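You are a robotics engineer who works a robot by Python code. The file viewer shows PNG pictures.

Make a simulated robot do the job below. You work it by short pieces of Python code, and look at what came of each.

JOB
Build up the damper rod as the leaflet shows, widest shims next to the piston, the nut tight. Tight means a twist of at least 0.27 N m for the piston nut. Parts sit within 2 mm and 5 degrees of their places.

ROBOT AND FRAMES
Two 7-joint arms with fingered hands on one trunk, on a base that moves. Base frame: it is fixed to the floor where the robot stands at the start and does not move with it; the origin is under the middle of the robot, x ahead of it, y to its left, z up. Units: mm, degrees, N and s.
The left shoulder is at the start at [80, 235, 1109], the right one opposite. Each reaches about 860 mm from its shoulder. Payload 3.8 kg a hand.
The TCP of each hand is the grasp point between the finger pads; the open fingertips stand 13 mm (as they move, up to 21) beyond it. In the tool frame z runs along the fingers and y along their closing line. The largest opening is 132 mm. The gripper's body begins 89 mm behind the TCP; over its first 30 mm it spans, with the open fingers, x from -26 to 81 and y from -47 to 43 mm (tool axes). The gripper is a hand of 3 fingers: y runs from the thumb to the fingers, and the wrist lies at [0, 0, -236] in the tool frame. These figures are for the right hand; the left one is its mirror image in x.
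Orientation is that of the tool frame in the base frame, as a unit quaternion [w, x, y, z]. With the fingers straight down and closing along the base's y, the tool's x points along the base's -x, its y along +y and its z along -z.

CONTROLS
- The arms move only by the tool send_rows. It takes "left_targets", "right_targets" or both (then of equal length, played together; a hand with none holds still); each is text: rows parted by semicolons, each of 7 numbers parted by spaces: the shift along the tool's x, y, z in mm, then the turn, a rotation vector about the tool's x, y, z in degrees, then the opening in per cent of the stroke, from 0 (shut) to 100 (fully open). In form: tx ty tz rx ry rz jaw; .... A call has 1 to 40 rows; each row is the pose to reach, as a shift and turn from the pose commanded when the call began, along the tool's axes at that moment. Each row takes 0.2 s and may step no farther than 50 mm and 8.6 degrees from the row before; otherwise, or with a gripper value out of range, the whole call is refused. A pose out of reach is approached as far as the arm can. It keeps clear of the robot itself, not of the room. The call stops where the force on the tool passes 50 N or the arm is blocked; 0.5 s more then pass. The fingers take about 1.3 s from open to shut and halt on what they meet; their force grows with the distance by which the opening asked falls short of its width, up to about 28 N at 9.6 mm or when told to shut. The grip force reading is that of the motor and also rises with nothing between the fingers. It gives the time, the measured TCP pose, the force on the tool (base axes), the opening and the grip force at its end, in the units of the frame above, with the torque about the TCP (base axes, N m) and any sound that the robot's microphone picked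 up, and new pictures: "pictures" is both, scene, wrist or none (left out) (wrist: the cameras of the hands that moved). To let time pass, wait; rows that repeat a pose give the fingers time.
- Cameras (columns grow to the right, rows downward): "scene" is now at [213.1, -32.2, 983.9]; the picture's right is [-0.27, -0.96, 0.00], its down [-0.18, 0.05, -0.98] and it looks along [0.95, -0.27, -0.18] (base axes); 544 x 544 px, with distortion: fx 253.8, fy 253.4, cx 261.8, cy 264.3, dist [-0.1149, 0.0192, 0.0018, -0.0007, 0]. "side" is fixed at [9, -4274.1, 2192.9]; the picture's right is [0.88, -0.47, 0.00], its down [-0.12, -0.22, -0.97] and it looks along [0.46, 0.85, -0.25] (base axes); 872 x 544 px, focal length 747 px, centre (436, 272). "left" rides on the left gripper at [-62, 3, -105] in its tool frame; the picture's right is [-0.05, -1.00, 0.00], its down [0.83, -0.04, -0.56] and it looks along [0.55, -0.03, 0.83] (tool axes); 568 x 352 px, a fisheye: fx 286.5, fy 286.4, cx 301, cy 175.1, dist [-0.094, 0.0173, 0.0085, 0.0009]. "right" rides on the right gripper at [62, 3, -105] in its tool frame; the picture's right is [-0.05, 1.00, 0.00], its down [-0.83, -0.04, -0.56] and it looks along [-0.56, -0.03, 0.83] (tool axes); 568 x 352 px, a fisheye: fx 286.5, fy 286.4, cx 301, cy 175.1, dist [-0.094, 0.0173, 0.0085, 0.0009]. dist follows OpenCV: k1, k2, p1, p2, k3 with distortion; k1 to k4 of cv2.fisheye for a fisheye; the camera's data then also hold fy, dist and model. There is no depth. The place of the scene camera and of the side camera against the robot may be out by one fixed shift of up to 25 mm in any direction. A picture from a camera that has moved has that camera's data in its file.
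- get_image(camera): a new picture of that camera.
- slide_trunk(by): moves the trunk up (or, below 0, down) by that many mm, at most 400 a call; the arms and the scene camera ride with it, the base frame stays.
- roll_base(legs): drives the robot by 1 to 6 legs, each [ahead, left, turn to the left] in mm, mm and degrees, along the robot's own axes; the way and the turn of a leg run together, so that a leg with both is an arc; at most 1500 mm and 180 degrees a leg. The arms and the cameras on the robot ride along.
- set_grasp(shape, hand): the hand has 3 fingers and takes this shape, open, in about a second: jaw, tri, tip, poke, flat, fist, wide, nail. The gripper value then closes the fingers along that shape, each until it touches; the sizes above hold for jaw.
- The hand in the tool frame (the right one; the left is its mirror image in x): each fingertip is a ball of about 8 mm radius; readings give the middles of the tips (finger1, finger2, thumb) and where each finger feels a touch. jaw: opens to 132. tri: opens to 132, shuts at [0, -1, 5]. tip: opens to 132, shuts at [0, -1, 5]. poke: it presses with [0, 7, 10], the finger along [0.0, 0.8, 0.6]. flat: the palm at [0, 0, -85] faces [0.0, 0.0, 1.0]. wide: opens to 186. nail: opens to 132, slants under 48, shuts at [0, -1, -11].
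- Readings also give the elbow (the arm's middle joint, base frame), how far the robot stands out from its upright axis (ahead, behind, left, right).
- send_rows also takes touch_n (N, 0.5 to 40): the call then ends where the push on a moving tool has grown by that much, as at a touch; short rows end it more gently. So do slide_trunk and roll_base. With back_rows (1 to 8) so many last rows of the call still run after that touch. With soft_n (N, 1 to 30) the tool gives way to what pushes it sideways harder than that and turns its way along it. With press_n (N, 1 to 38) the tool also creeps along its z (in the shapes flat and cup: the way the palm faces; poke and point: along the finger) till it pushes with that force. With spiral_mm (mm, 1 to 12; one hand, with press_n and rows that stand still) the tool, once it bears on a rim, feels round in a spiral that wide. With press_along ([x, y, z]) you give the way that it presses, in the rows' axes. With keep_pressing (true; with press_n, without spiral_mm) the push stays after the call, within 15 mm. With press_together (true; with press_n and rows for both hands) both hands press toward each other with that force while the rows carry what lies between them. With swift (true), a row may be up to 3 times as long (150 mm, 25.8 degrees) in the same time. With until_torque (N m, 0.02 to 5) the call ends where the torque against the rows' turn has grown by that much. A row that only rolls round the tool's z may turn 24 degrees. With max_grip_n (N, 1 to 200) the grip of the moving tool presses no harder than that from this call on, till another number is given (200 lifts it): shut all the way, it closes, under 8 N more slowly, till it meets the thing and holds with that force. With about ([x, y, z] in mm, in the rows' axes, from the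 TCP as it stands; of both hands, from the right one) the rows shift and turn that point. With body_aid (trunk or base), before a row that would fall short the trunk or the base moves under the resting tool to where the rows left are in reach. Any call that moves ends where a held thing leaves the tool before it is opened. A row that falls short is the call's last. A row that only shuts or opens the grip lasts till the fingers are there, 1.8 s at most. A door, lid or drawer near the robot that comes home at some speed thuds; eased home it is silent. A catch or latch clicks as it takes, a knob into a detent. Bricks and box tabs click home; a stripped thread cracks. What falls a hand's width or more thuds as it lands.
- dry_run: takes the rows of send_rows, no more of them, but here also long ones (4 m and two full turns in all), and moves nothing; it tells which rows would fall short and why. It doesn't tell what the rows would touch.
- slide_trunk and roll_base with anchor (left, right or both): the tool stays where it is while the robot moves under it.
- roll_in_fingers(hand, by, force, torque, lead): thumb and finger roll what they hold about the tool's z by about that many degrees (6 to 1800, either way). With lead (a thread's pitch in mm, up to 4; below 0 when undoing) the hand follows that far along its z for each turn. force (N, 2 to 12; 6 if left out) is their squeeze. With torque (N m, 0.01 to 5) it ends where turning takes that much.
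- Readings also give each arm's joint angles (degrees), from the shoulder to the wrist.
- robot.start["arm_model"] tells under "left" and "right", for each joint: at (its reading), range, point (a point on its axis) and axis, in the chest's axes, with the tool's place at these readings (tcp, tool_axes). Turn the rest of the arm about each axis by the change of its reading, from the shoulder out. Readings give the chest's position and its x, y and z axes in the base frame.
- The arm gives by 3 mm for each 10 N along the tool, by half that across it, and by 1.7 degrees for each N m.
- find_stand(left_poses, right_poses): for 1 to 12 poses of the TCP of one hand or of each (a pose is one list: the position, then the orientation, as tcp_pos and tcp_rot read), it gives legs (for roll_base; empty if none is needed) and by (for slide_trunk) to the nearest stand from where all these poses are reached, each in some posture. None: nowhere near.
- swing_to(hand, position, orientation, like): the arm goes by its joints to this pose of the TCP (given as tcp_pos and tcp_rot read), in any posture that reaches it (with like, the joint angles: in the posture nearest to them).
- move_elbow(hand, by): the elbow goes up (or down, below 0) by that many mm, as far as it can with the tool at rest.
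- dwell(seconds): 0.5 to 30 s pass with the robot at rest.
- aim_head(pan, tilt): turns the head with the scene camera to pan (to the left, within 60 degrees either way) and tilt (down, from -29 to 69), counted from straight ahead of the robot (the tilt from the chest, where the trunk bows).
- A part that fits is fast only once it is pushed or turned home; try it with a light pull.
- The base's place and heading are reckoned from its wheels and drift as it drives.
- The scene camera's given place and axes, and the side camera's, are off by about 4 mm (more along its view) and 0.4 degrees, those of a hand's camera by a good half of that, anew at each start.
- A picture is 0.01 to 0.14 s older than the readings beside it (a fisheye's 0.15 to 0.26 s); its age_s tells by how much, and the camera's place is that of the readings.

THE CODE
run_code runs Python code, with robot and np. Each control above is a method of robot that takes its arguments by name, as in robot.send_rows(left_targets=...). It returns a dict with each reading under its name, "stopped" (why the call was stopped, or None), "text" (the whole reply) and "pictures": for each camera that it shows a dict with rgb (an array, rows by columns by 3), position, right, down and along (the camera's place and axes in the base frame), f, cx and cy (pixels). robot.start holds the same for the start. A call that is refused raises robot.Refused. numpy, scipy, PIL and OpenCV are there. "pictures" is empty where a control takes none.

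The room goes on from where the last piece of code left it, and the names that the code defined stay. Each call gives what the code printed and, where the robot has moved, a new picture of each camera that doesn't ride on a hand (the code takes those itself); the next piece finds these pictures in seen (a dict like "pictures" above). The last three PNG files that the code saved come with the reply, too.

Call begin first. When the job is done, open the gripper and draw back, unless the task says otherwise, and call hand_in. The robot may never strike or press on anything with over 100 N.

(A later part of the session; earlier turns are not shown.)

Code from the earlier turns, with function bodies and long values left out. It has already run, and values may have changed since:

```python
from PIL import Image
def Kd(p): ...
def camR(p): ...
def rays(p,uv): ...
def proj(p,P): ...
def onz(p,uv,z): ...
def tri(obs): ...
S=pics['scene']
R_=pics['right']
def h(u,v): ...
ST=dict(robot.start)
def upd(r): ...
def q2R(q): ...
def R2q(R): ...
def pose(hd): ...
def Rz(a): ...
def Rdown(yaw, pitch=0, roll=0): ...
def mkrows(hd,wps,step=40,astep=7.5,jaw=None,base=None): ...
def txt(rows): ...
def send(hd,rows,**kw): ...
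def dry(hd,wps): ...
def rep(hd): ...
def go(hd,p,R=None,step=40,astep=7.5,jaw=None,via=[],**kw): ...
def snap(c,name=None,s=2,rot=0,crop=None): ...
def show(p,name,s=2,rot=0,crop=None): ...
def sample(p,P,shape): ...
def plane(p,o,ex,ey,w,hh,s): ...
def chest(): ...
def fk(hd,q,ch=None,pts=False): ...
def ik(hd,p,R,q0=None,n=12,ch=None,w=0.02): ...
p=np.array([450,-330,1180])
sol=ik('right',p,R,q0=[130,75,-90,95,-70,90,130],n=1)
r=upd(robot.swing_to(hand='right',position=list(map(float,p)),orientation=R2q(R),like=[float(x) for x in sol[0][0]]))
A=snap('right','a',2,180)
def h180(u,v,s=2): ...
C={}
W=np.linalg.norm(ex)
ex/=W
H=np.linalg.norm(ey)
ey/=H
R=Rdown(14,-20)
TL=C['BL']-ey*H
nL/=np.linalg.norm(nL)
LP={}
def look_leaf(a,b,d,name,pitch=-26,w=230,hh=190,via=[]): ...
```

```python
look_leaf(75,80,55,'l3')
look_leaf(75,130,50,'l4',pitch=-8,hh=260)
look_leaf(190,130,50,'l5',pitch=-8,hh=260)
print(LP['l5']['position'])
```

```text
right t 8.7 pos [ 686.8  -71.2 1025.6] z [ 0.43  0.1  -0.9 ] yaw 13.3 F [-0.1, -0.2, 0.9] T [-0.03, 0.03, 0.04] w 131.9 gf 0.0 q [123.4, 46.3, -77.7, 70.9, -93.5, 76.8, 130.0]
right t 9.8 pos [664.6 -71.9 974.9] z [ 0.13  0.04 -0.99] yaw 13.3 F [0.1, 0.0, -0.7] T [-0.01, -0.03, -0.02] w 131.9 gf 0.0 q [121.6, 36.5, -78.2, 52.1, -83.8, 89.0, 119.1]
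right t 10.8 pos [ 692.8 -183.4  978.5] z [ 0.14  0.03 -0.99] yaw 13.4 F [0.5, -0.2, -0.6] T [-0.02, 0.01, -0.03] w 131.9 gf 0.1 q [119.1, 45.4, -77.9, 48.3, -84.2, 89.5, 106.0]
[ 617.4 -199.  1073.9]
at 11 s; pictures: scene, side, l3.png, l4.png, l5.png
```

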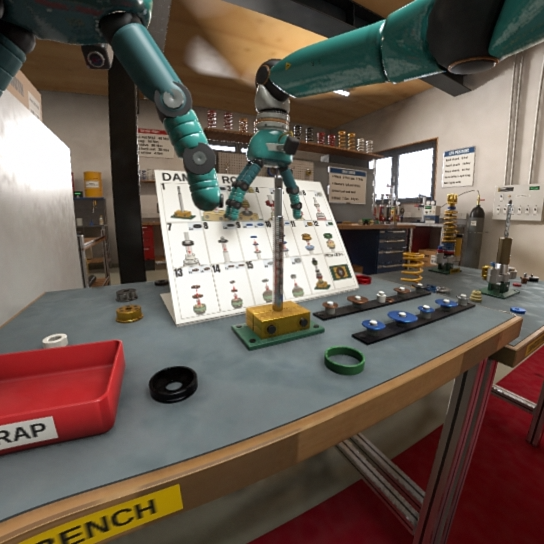

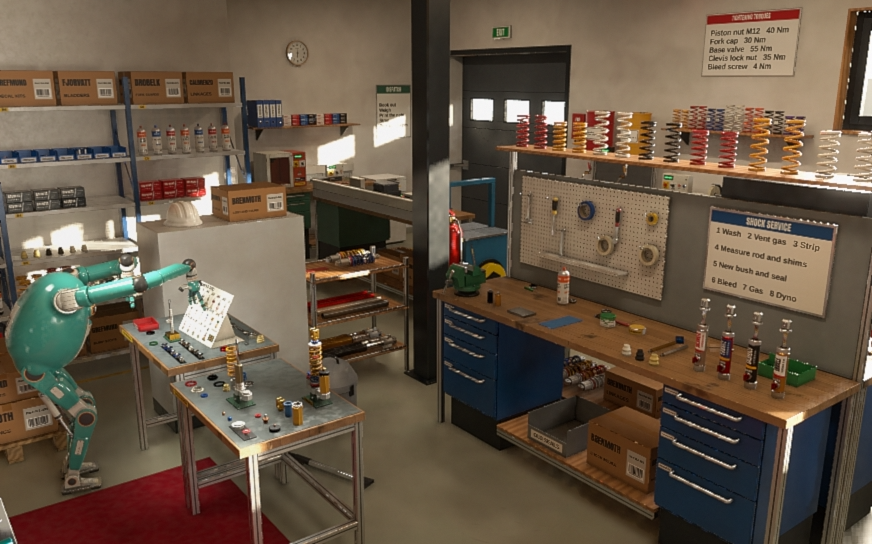

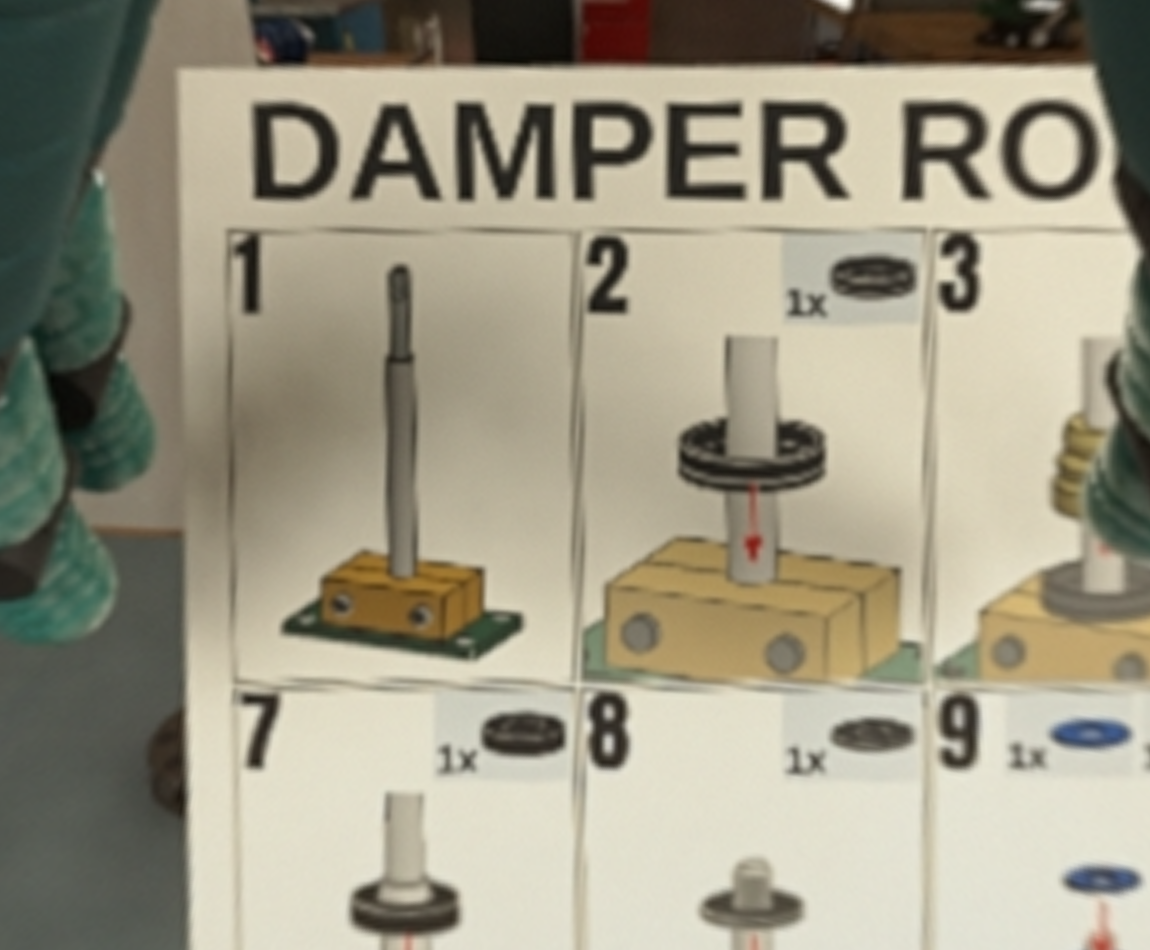

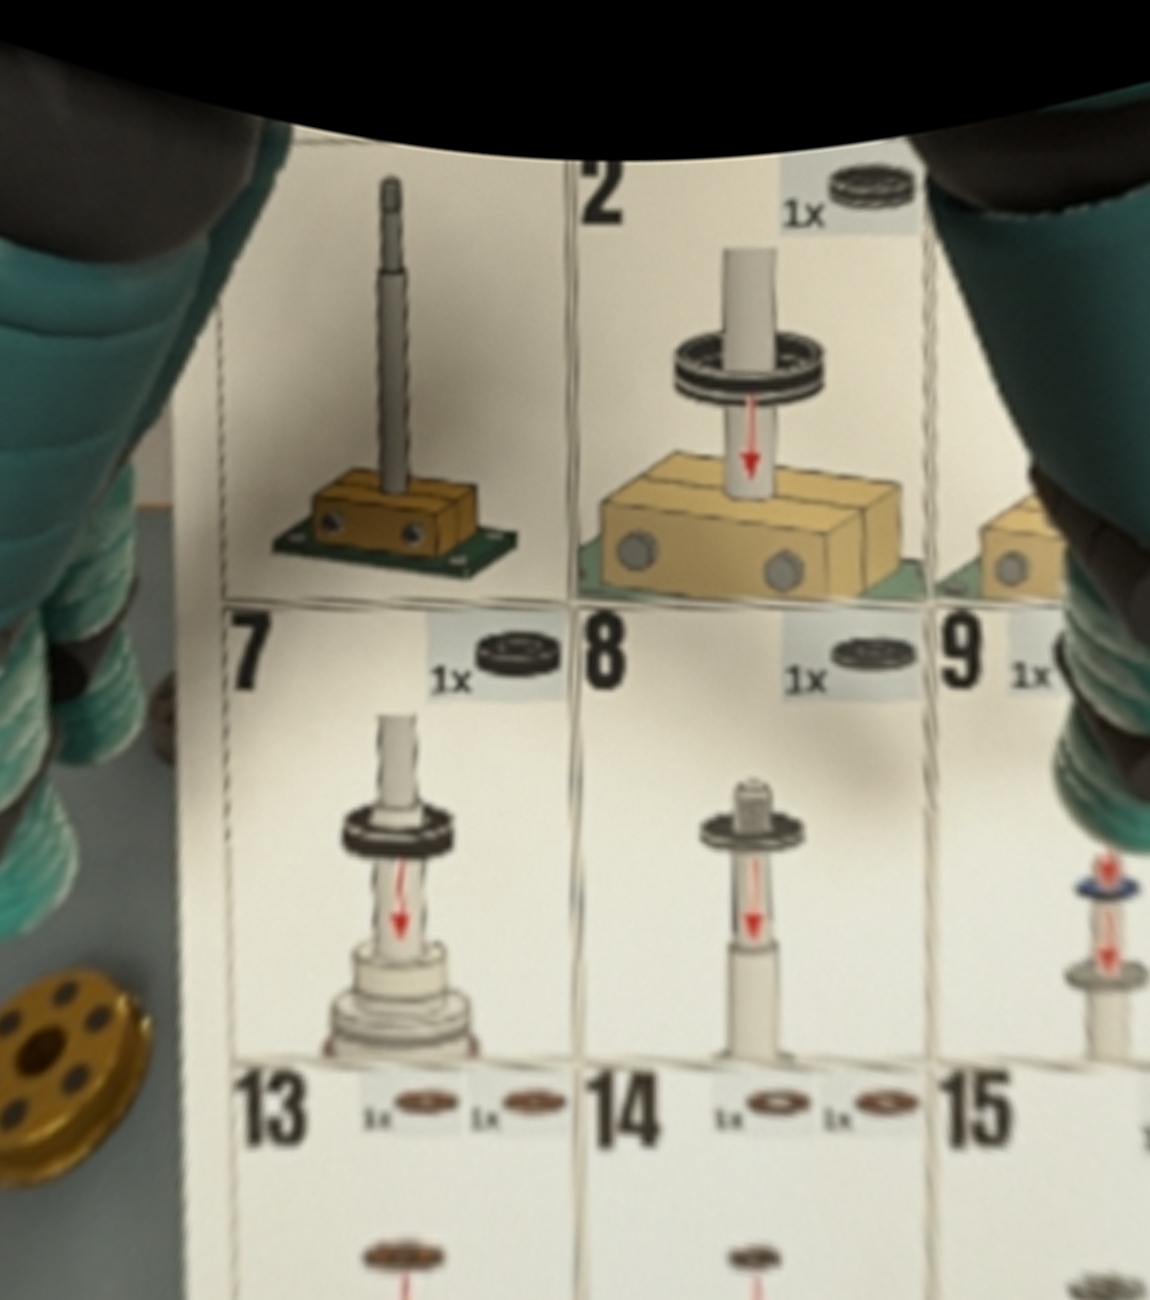

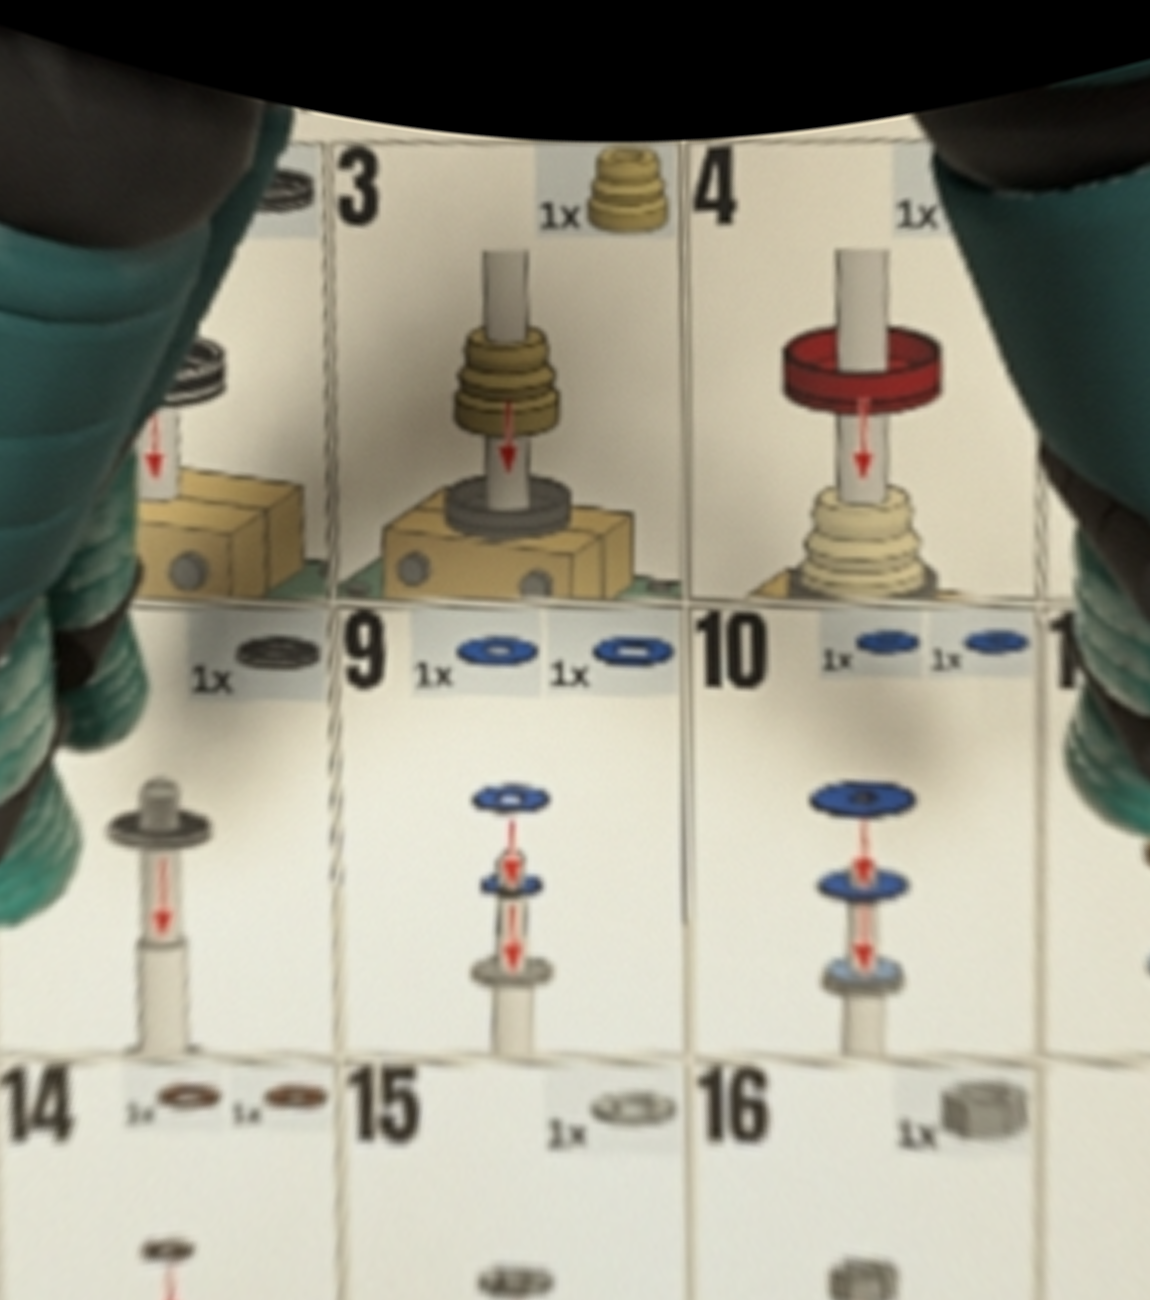

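```python
look_leaf(345,130,50,'l6',pitch=-8,hh=260)
look_leaf(345,160,50,'l6',pitch=-20)
look_leaf(345,245,50,'l7',pitch=-20)
Image.fromarray(plane(LP['l7'],TL+ex*(0)+ey*(200),ex,ey,300,110,4)).save('l8.png')
```

```text
right t 12.2 pos [ 719.4 -317.   976. ] z [ 0.14  0.03 -0.99] yaw 13.3 F [0.0, 0.7, -0.6] T [0.02, -0.07, 0.02] w 131.9 gf 0.0 q [116.9, 40.7, -72.1, 13.8, -90.3, 91.3, 75.7]
right t 13.4 pos [ 712.  -340.9  949.7] z [ 0.33  0.08 -0.94] yaw 13.1 F [0.5, 0.7, 0.0] T [-0.03, 0.04, 0.0] w 131.9 gf 0.1 q [103.7, 63.7, -66.3, 57.6, -90.5, 76.8, 94.5]
right t 14.5 pos [ 669.5 -349.1  878.9] z [ 0.33  0.08 -0.94] yaw 13.4 F [0.0, 0.2, -0.5] T [-0.03, -0.01, 0.0] w 131.9 gf 0.0 q [93.3, 71.4, -66.6, 74.4, -92.3, 68.1, 101.8]
at 14 s; pictures: scene, side, l6.png, l7.png, l8.png
```

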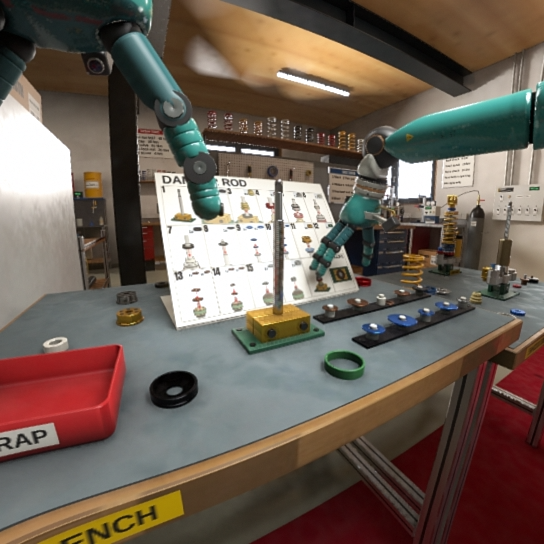

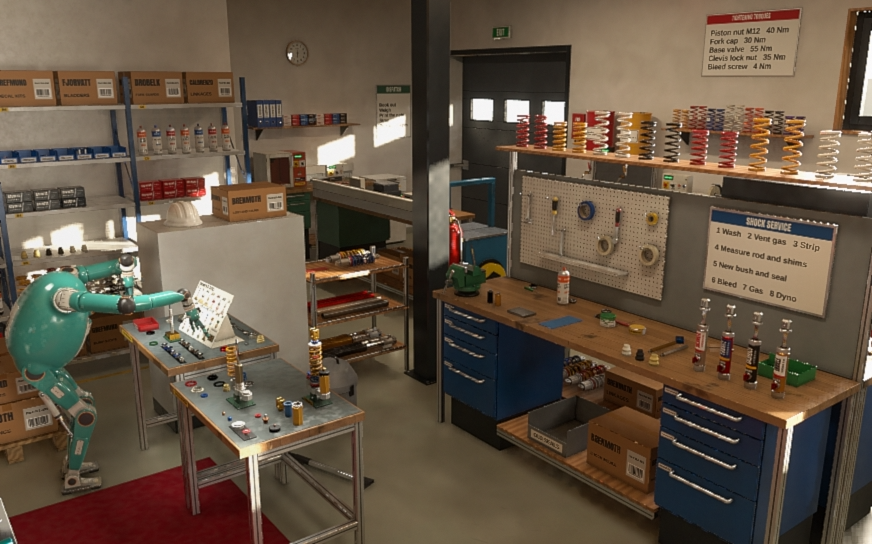

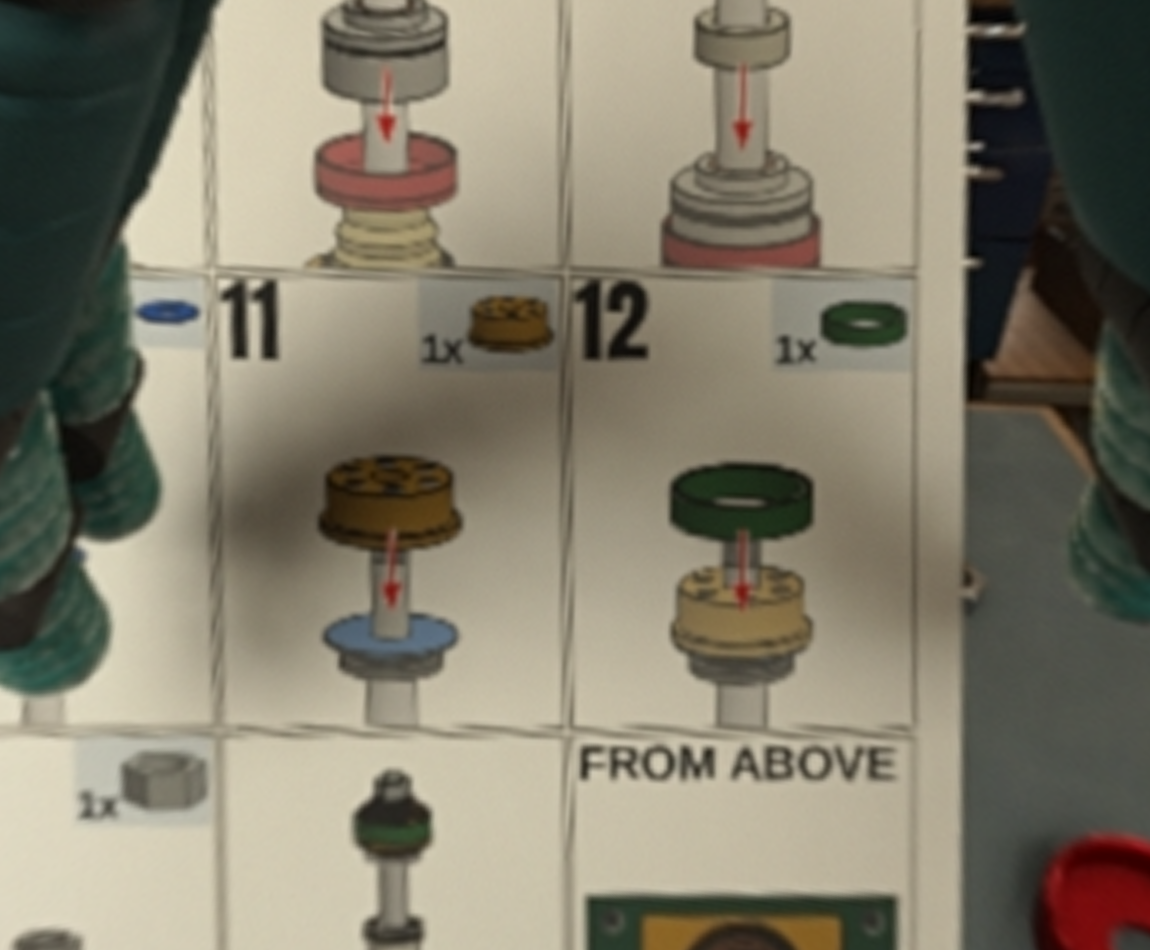

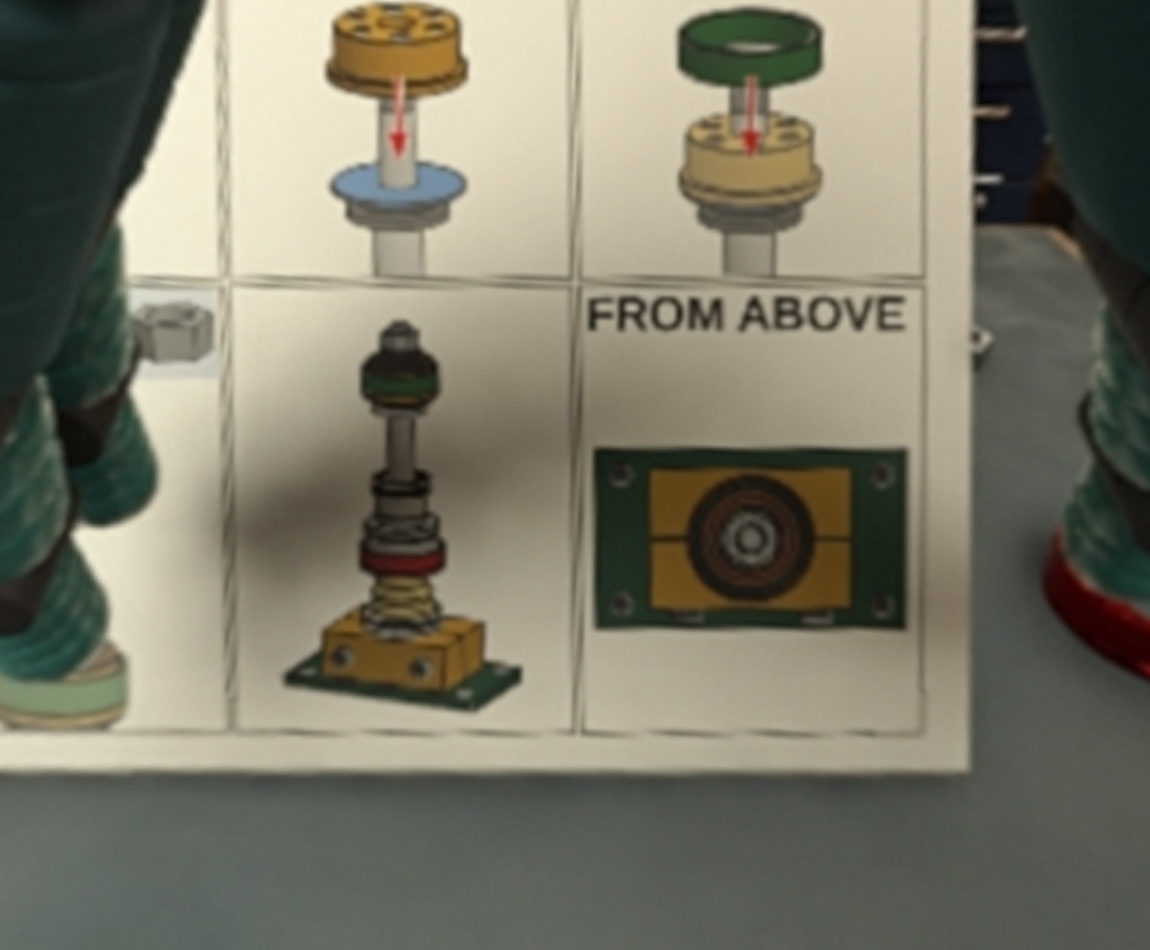

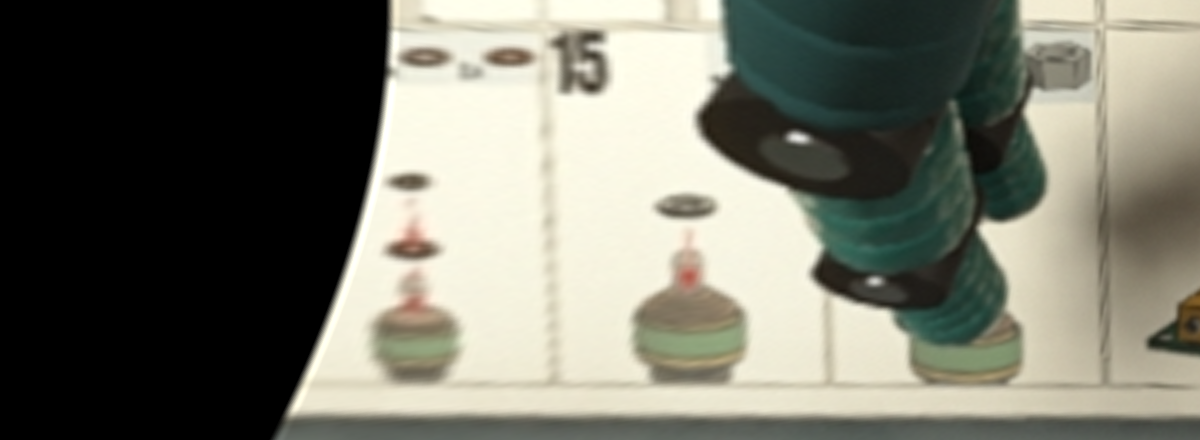

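```python
look_leaf(330,150,60,'tmp',pitch=-10)
look_leaf(140,170,55,'tmp',pitch=5)
Image.fromarray(plane(LP['tmp'],TL+ex*(0)+ey*(200),ex,ey,300,110,4.5)).save('l8.png')
show(LP['tmp'],'tmp',2,180)
```

```text
right t 15.6 pos [ 706.2 -325.4  965.6] z [ 0.17  0.04 -0.98] yaw 13.1 F [0.5, -0.7, -0.2] T [0.03, -0.03, 0.03] w 131.9 gf 0.1 q [110.6, 53.8, -68.5, 40.9, -90.6, 89.3, 88.8]
right t 17.0 pos [ 655.2 -143.   946.4] z [-0.08 -0.02 -1.  ] yaw 13.3 F [-0.2, 0.6, 0.5] T [0.0, 0.0, -0.01] w 131.9 gf 0.1 q [115.5, 33.8, -71.4, 37.3, -88.4, 101.2, 105.6]
at 17 s; pictures: scene, side, l8.png, tmp.png
```

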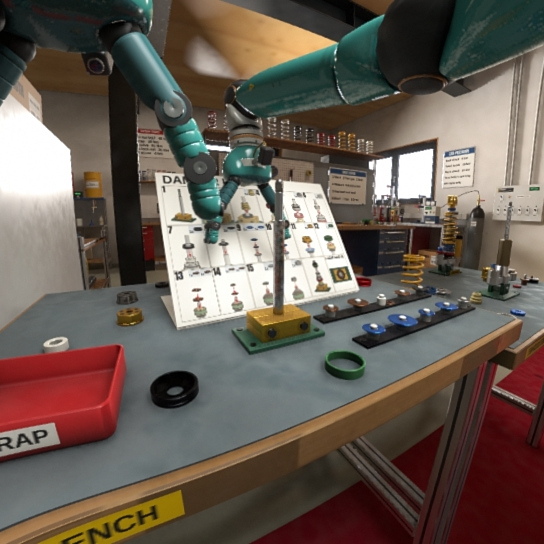

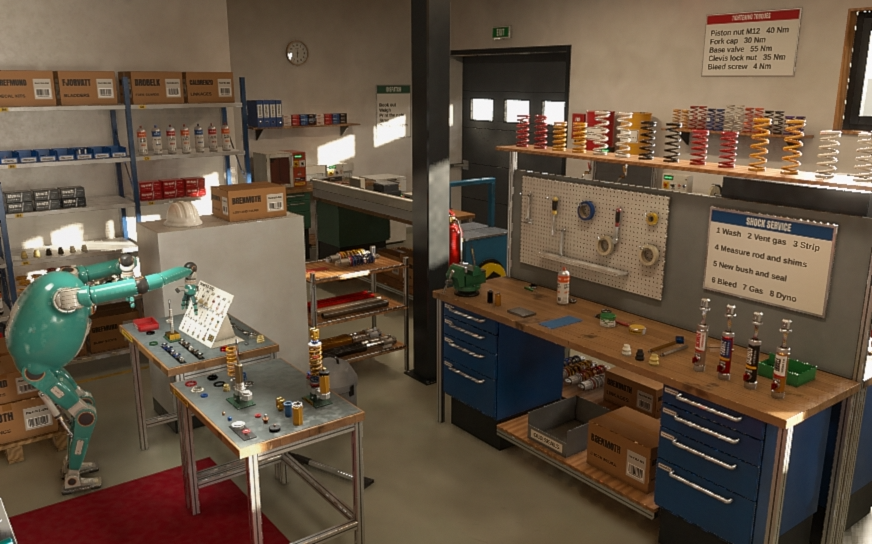

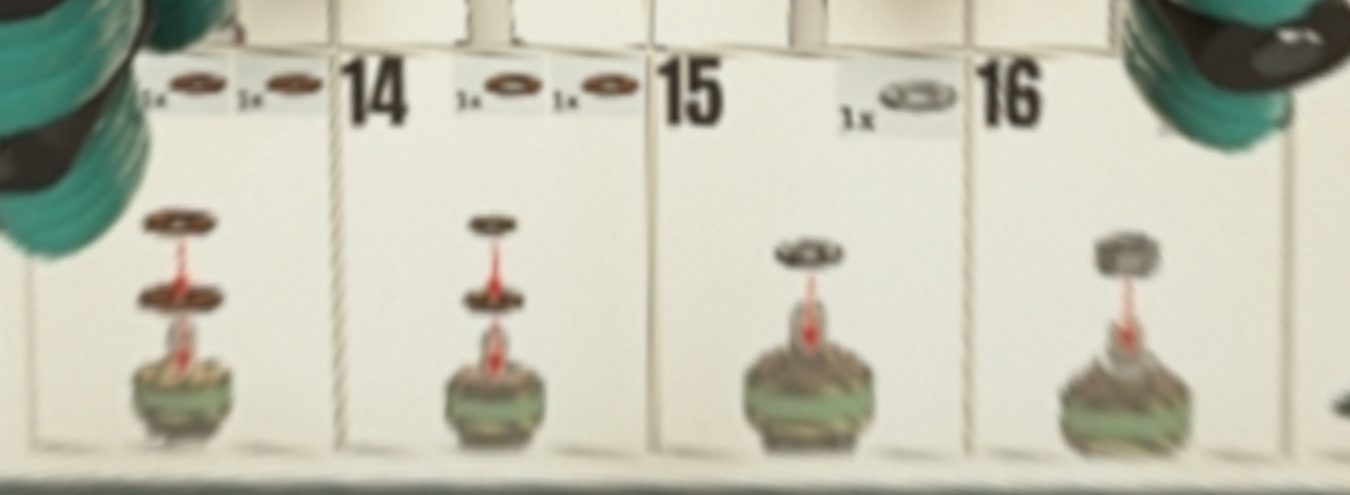

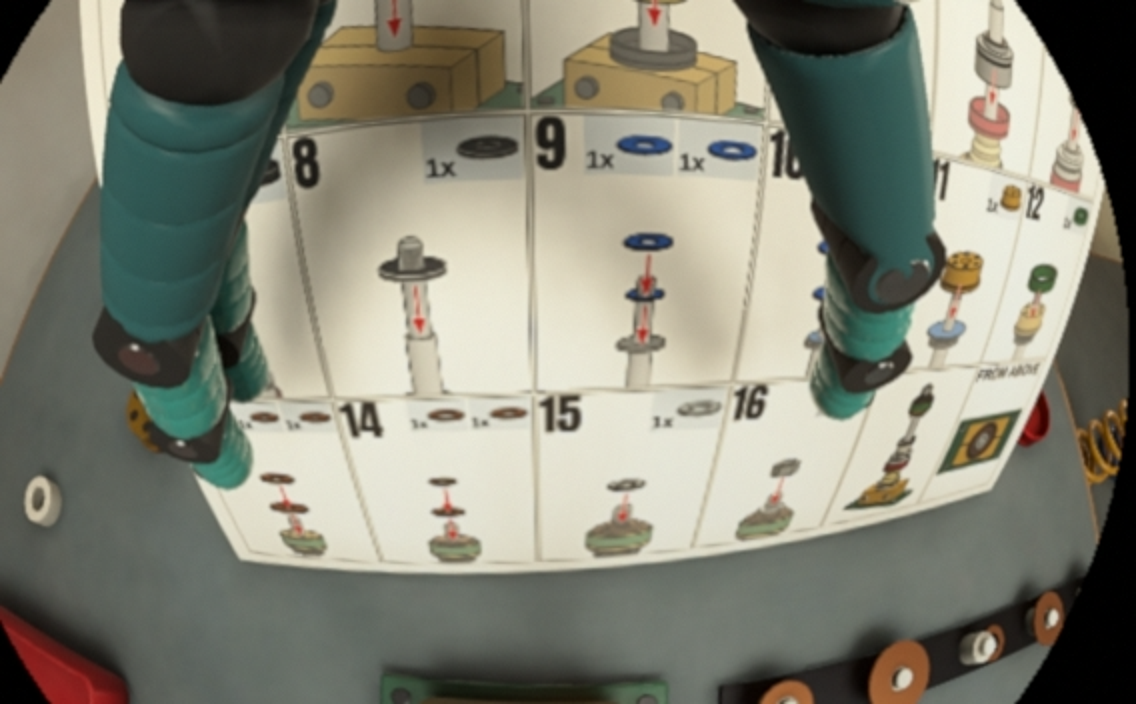

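```python
R=Rdown(10)
go('right',[520,-400,1060],R,via=[([630,-170,1065],Rdown(13,-5)),([600,-330,1065],Rdown(13,-5))]); rep('right')
go('right',[490,-400,930],R); rep('right')
B1=snap('right','b1',2.5,180)
go('right',[570,-420,880],Rdown(10,10)); rep('right')
B2=snap('right','b2',2.5,180)
```

```text
right t 19.8 pos [ 520.4 -401.7 1059. ] z [-0.  0. -1.] yaw 10.2 F [0.3, 0.2, -0.1] T [0.0, 0.02, 0.01] w 131.9 gf 0.1 q [110.5, 85.7, -63.8, 82.1, -78.3, 108.2, 104.7]
right t 21.0 pos [ 488.2 -397.7  931.6] z [-0. -0. -1.] yaw 9.8 F [0.9, -0.2, 0.0] T [-0.01, 0.0, 0.0] w 131.9 gf 0.0 q [94.2, 92.5, -66.2, 99.3, -79.6, 89.2, 110.5]
right t 22.0 pos [ 572.6 -418.6  879.1] z [-0.17 -0.02 -0.98] yaw 10.0 F [-0.4, 0.0, -0.5] T [-0.01, 0.0, 0.02] w 131.9 gf 0.1 q [99.1, 70.3, -74.4, 61.3, -82.9, 96.6, 93.4]
at 22 s; pictures: scene, side, b1.png, b2.png
```

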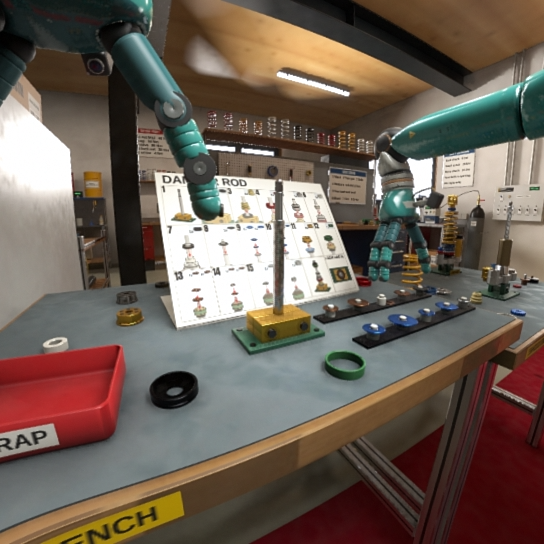

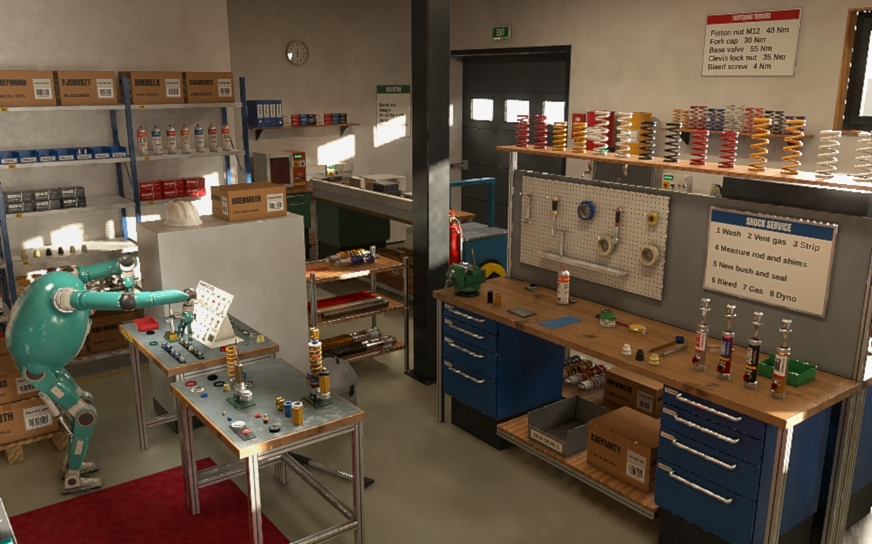

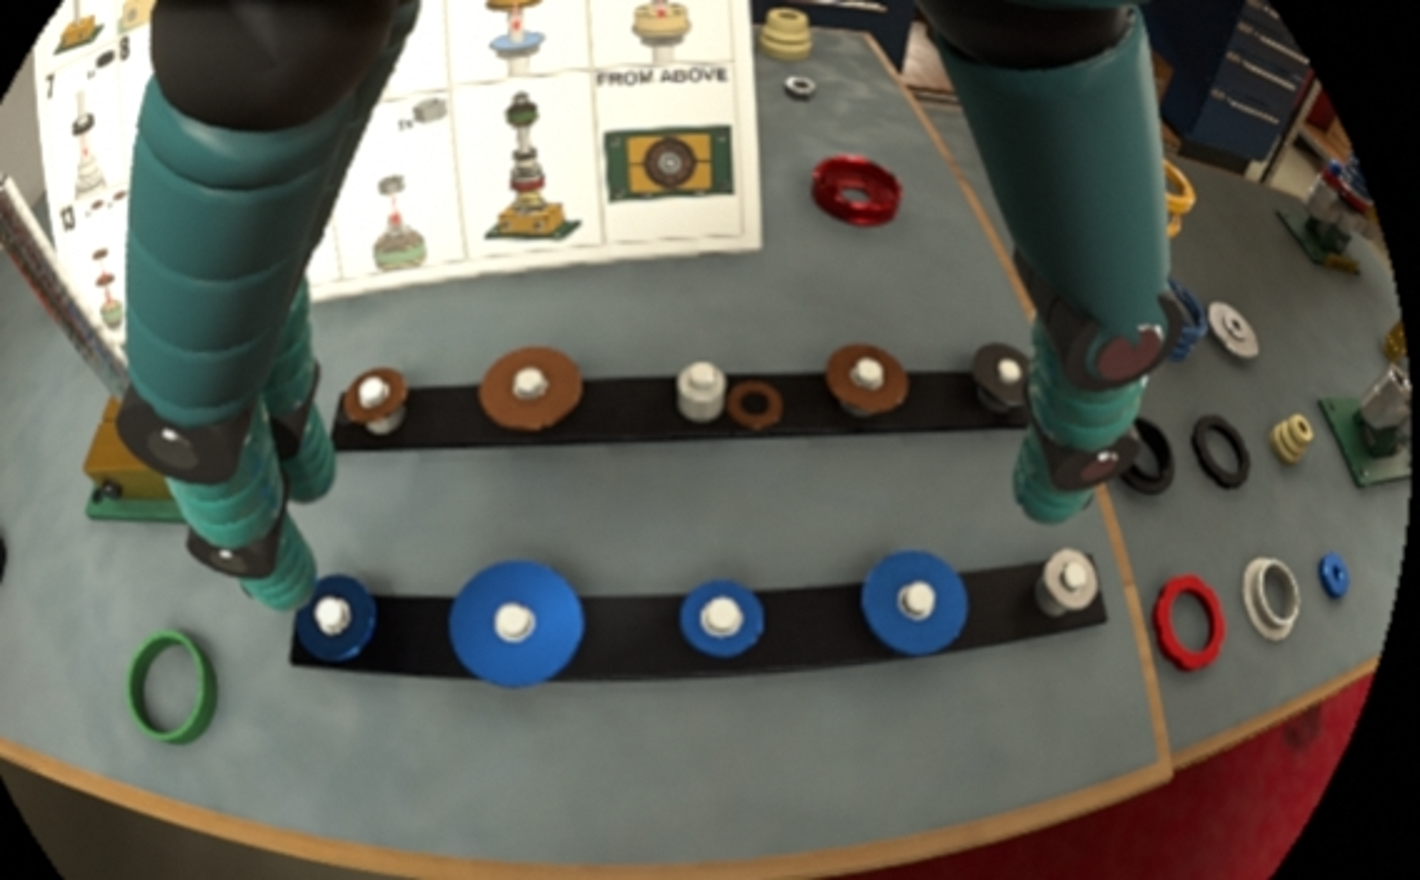

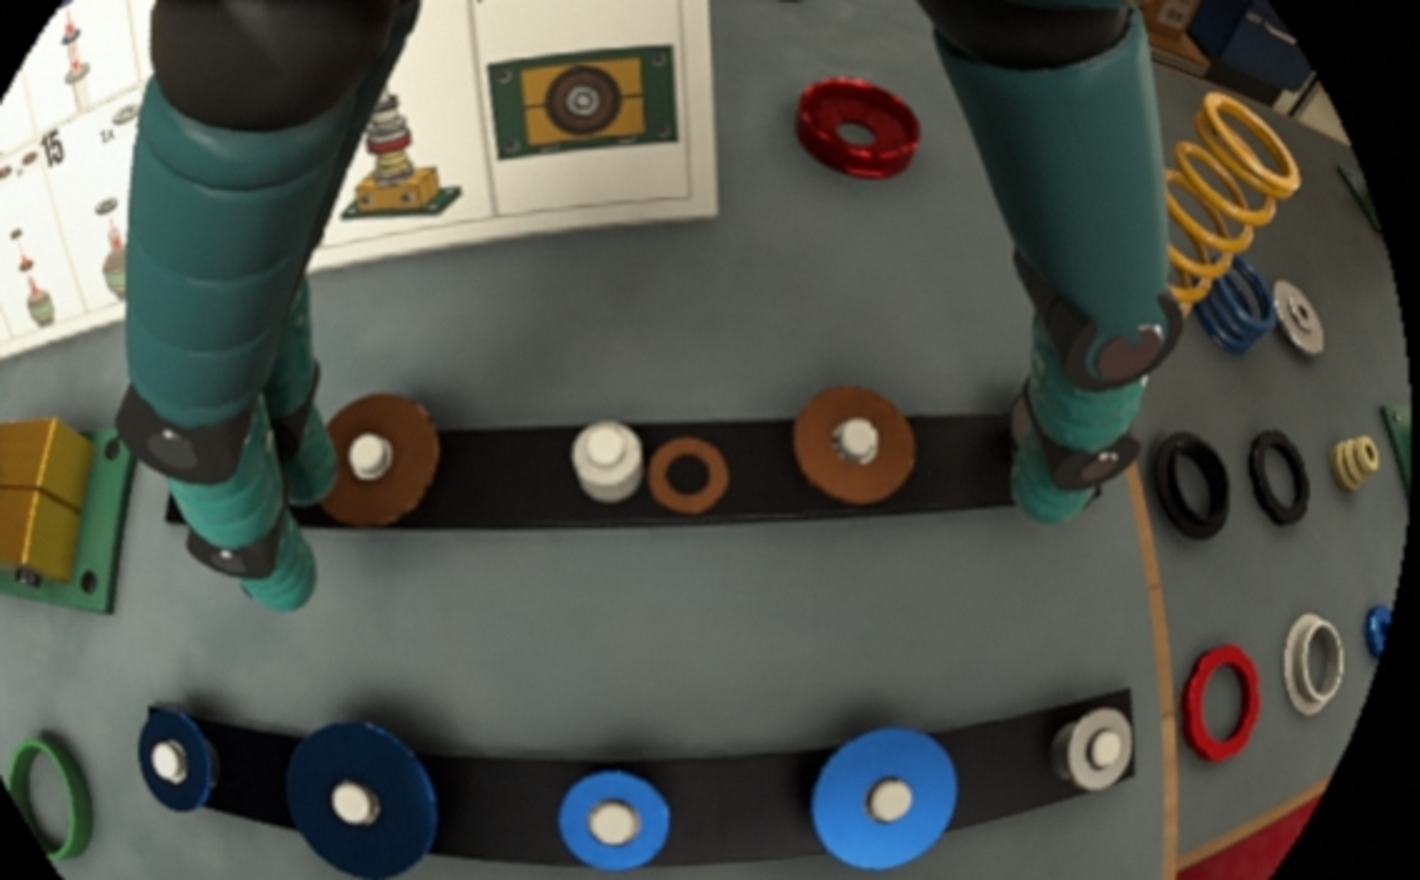

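```python
go('right',[720,-530,950],Rdown(10,-25),via=[([580,-470,960],Rdown(10,0))]); rep('right')
B3=snap('right','b3',2.5,180)
for yaw in (-150,-120,120,150,180):
    print(yaw,[(q.round(0),round(m)) for q,m in ik('left',np.array([480,120,1000]),Rdown(yaw),q0=ST['left_joint angles'],n=1)])
```

```text
right t 24.2 pos [ 713.4 -528.6  951.8] z [ 0.41  0.07 -0.91] yaw 10.3 F [0.1, -0.4, 0.5] T [-0.01, -0.01, 0.0] w 131.9 gf 0.0 q [106.7, 58.0, -67.1, 9.1, -81.2, 75.2, 53.4]
-150 [(array([ 122.,   61.,  -77.,  103.,  -72.,   93., -171.]), 1)]
-120 [(array([ 126.,   62.,  -83.,  103.,  -70.,   90., -142.]), 25)]
120 [(array([130.,  62., -88., 103., -68.,  87.,  97.]), 28)]
150 [(array([131.,  62., -90., 103., -67.,  86., 126.]), 29)]
180 [(array([135.,  62., -95., 103., -65.,  83., 155.]), 17)]
at 24 s; pictures: scene, side, b3.png
```

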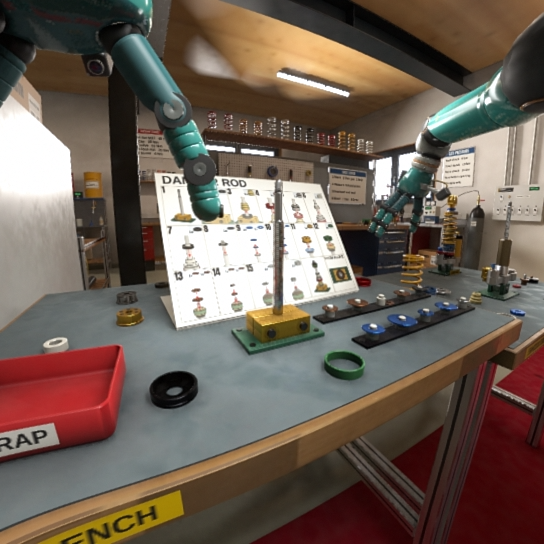

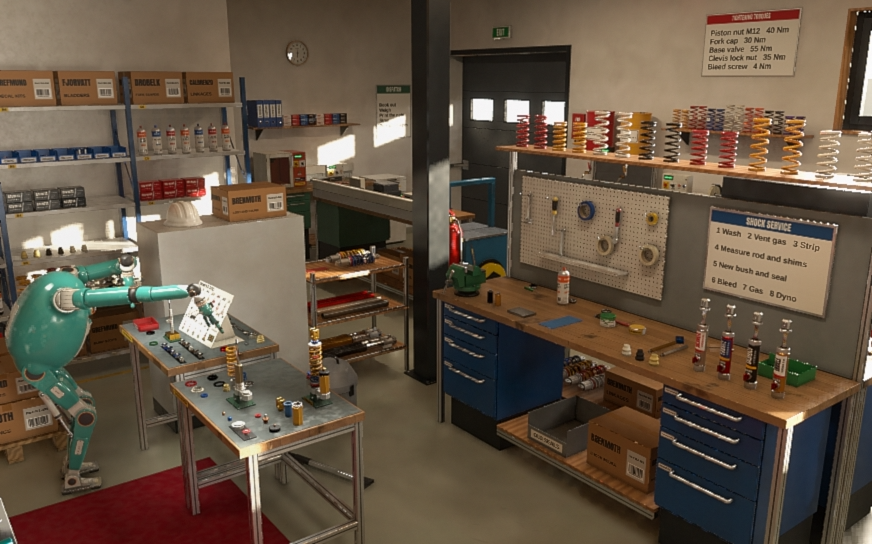

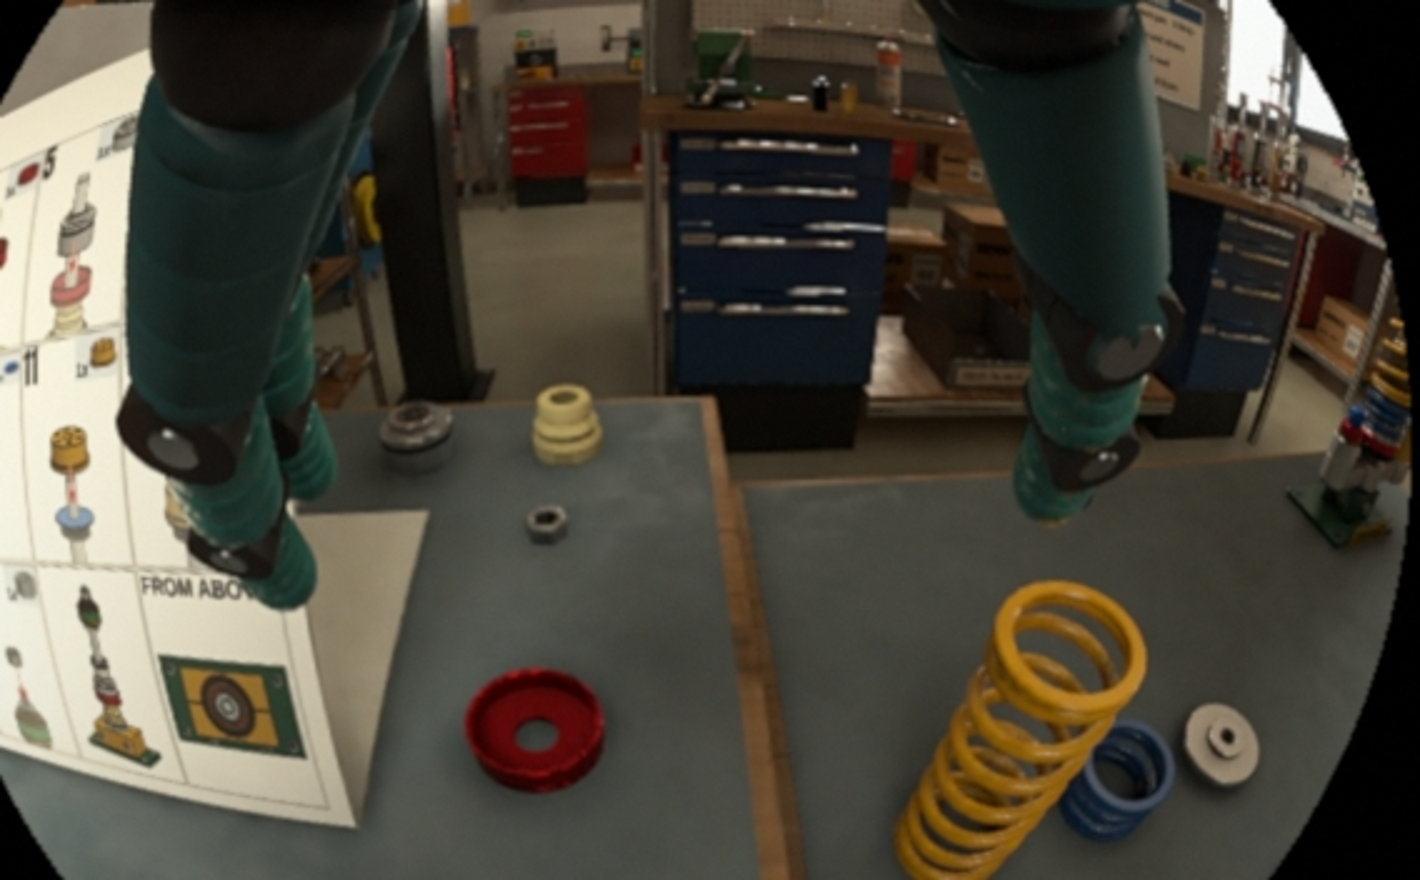

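```python
def g(u,v): return h180(u,v,2.5)
for n,uv,z in [('seal',(417,450),808),('bump',(567,445),803),('nut',(546,520),808),('red',(535,718),812),('tabBR',(715,398),800),('leafbase',(428,512),802),('leafBR',(357,826),802),('spring',(950,850),800)]:
    print(n,onz(B3,g(*uv),z))
print('springtop',tri([(B3,g(1068,650)),(B2,g(1248,145))]))
print('tab FL',onz(R_,h(997,128),800),'FR',onz(R_,h(286,258),800),onz(B1,g(1170,778),800), 'left edge',onz(LP['l3'],(560,100),800))
SD=seen['side']; print({k:v for k,v in SD.items() if k!='rgb'})
show(SD,'side_c',4,0,(0,170,400,450))
print(tri([(S,(70,149)),(SD,(303,215))]))
```

```text
seal [ 929.15 -350.    808.  ]
bump [ 952.78 -436.96  803.  ]
nut [ 876.15 -445.88  808.  ]
red [ 755.61 -473.37  812.  ]
tabBR [1024.83 -517.69  800.  ]
leafbase [ 880.31 -377.51  802.  ]
leafBR [ 696.09 -418.44  802.  ]
spring [ 714.91 -624.42  800.  ]
springtop (array([ 749.41, -646.52,  870.57]), [array([0.8, 1. ]), array([-0.6, -0.9])])
tab FL [309.62 236.33 800.  ] FR [ 443.77 -602.28  800.  ] [ 444.31 -608.72  800.  ] left edge [706.3  469.67 800.  ]
{'position': array([    9. , -4274.1,  2192.9]), 'right': array([ 0.88, -0.47,  0.  ]), 'down': array([-0.12, -0.22, -0.97]), 'along': array([ 0.46,  0.85, -0.25]), 'f': 747.3, 'cx': 436.0, 'cy': 272.0, 'age_s': 0.061}
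(array([1572.96,  519.35, 1322.61]), [array([-0.4, -0.9]), array([0.3, 0.6])])
at 24 s; pictures: side_c.png
```

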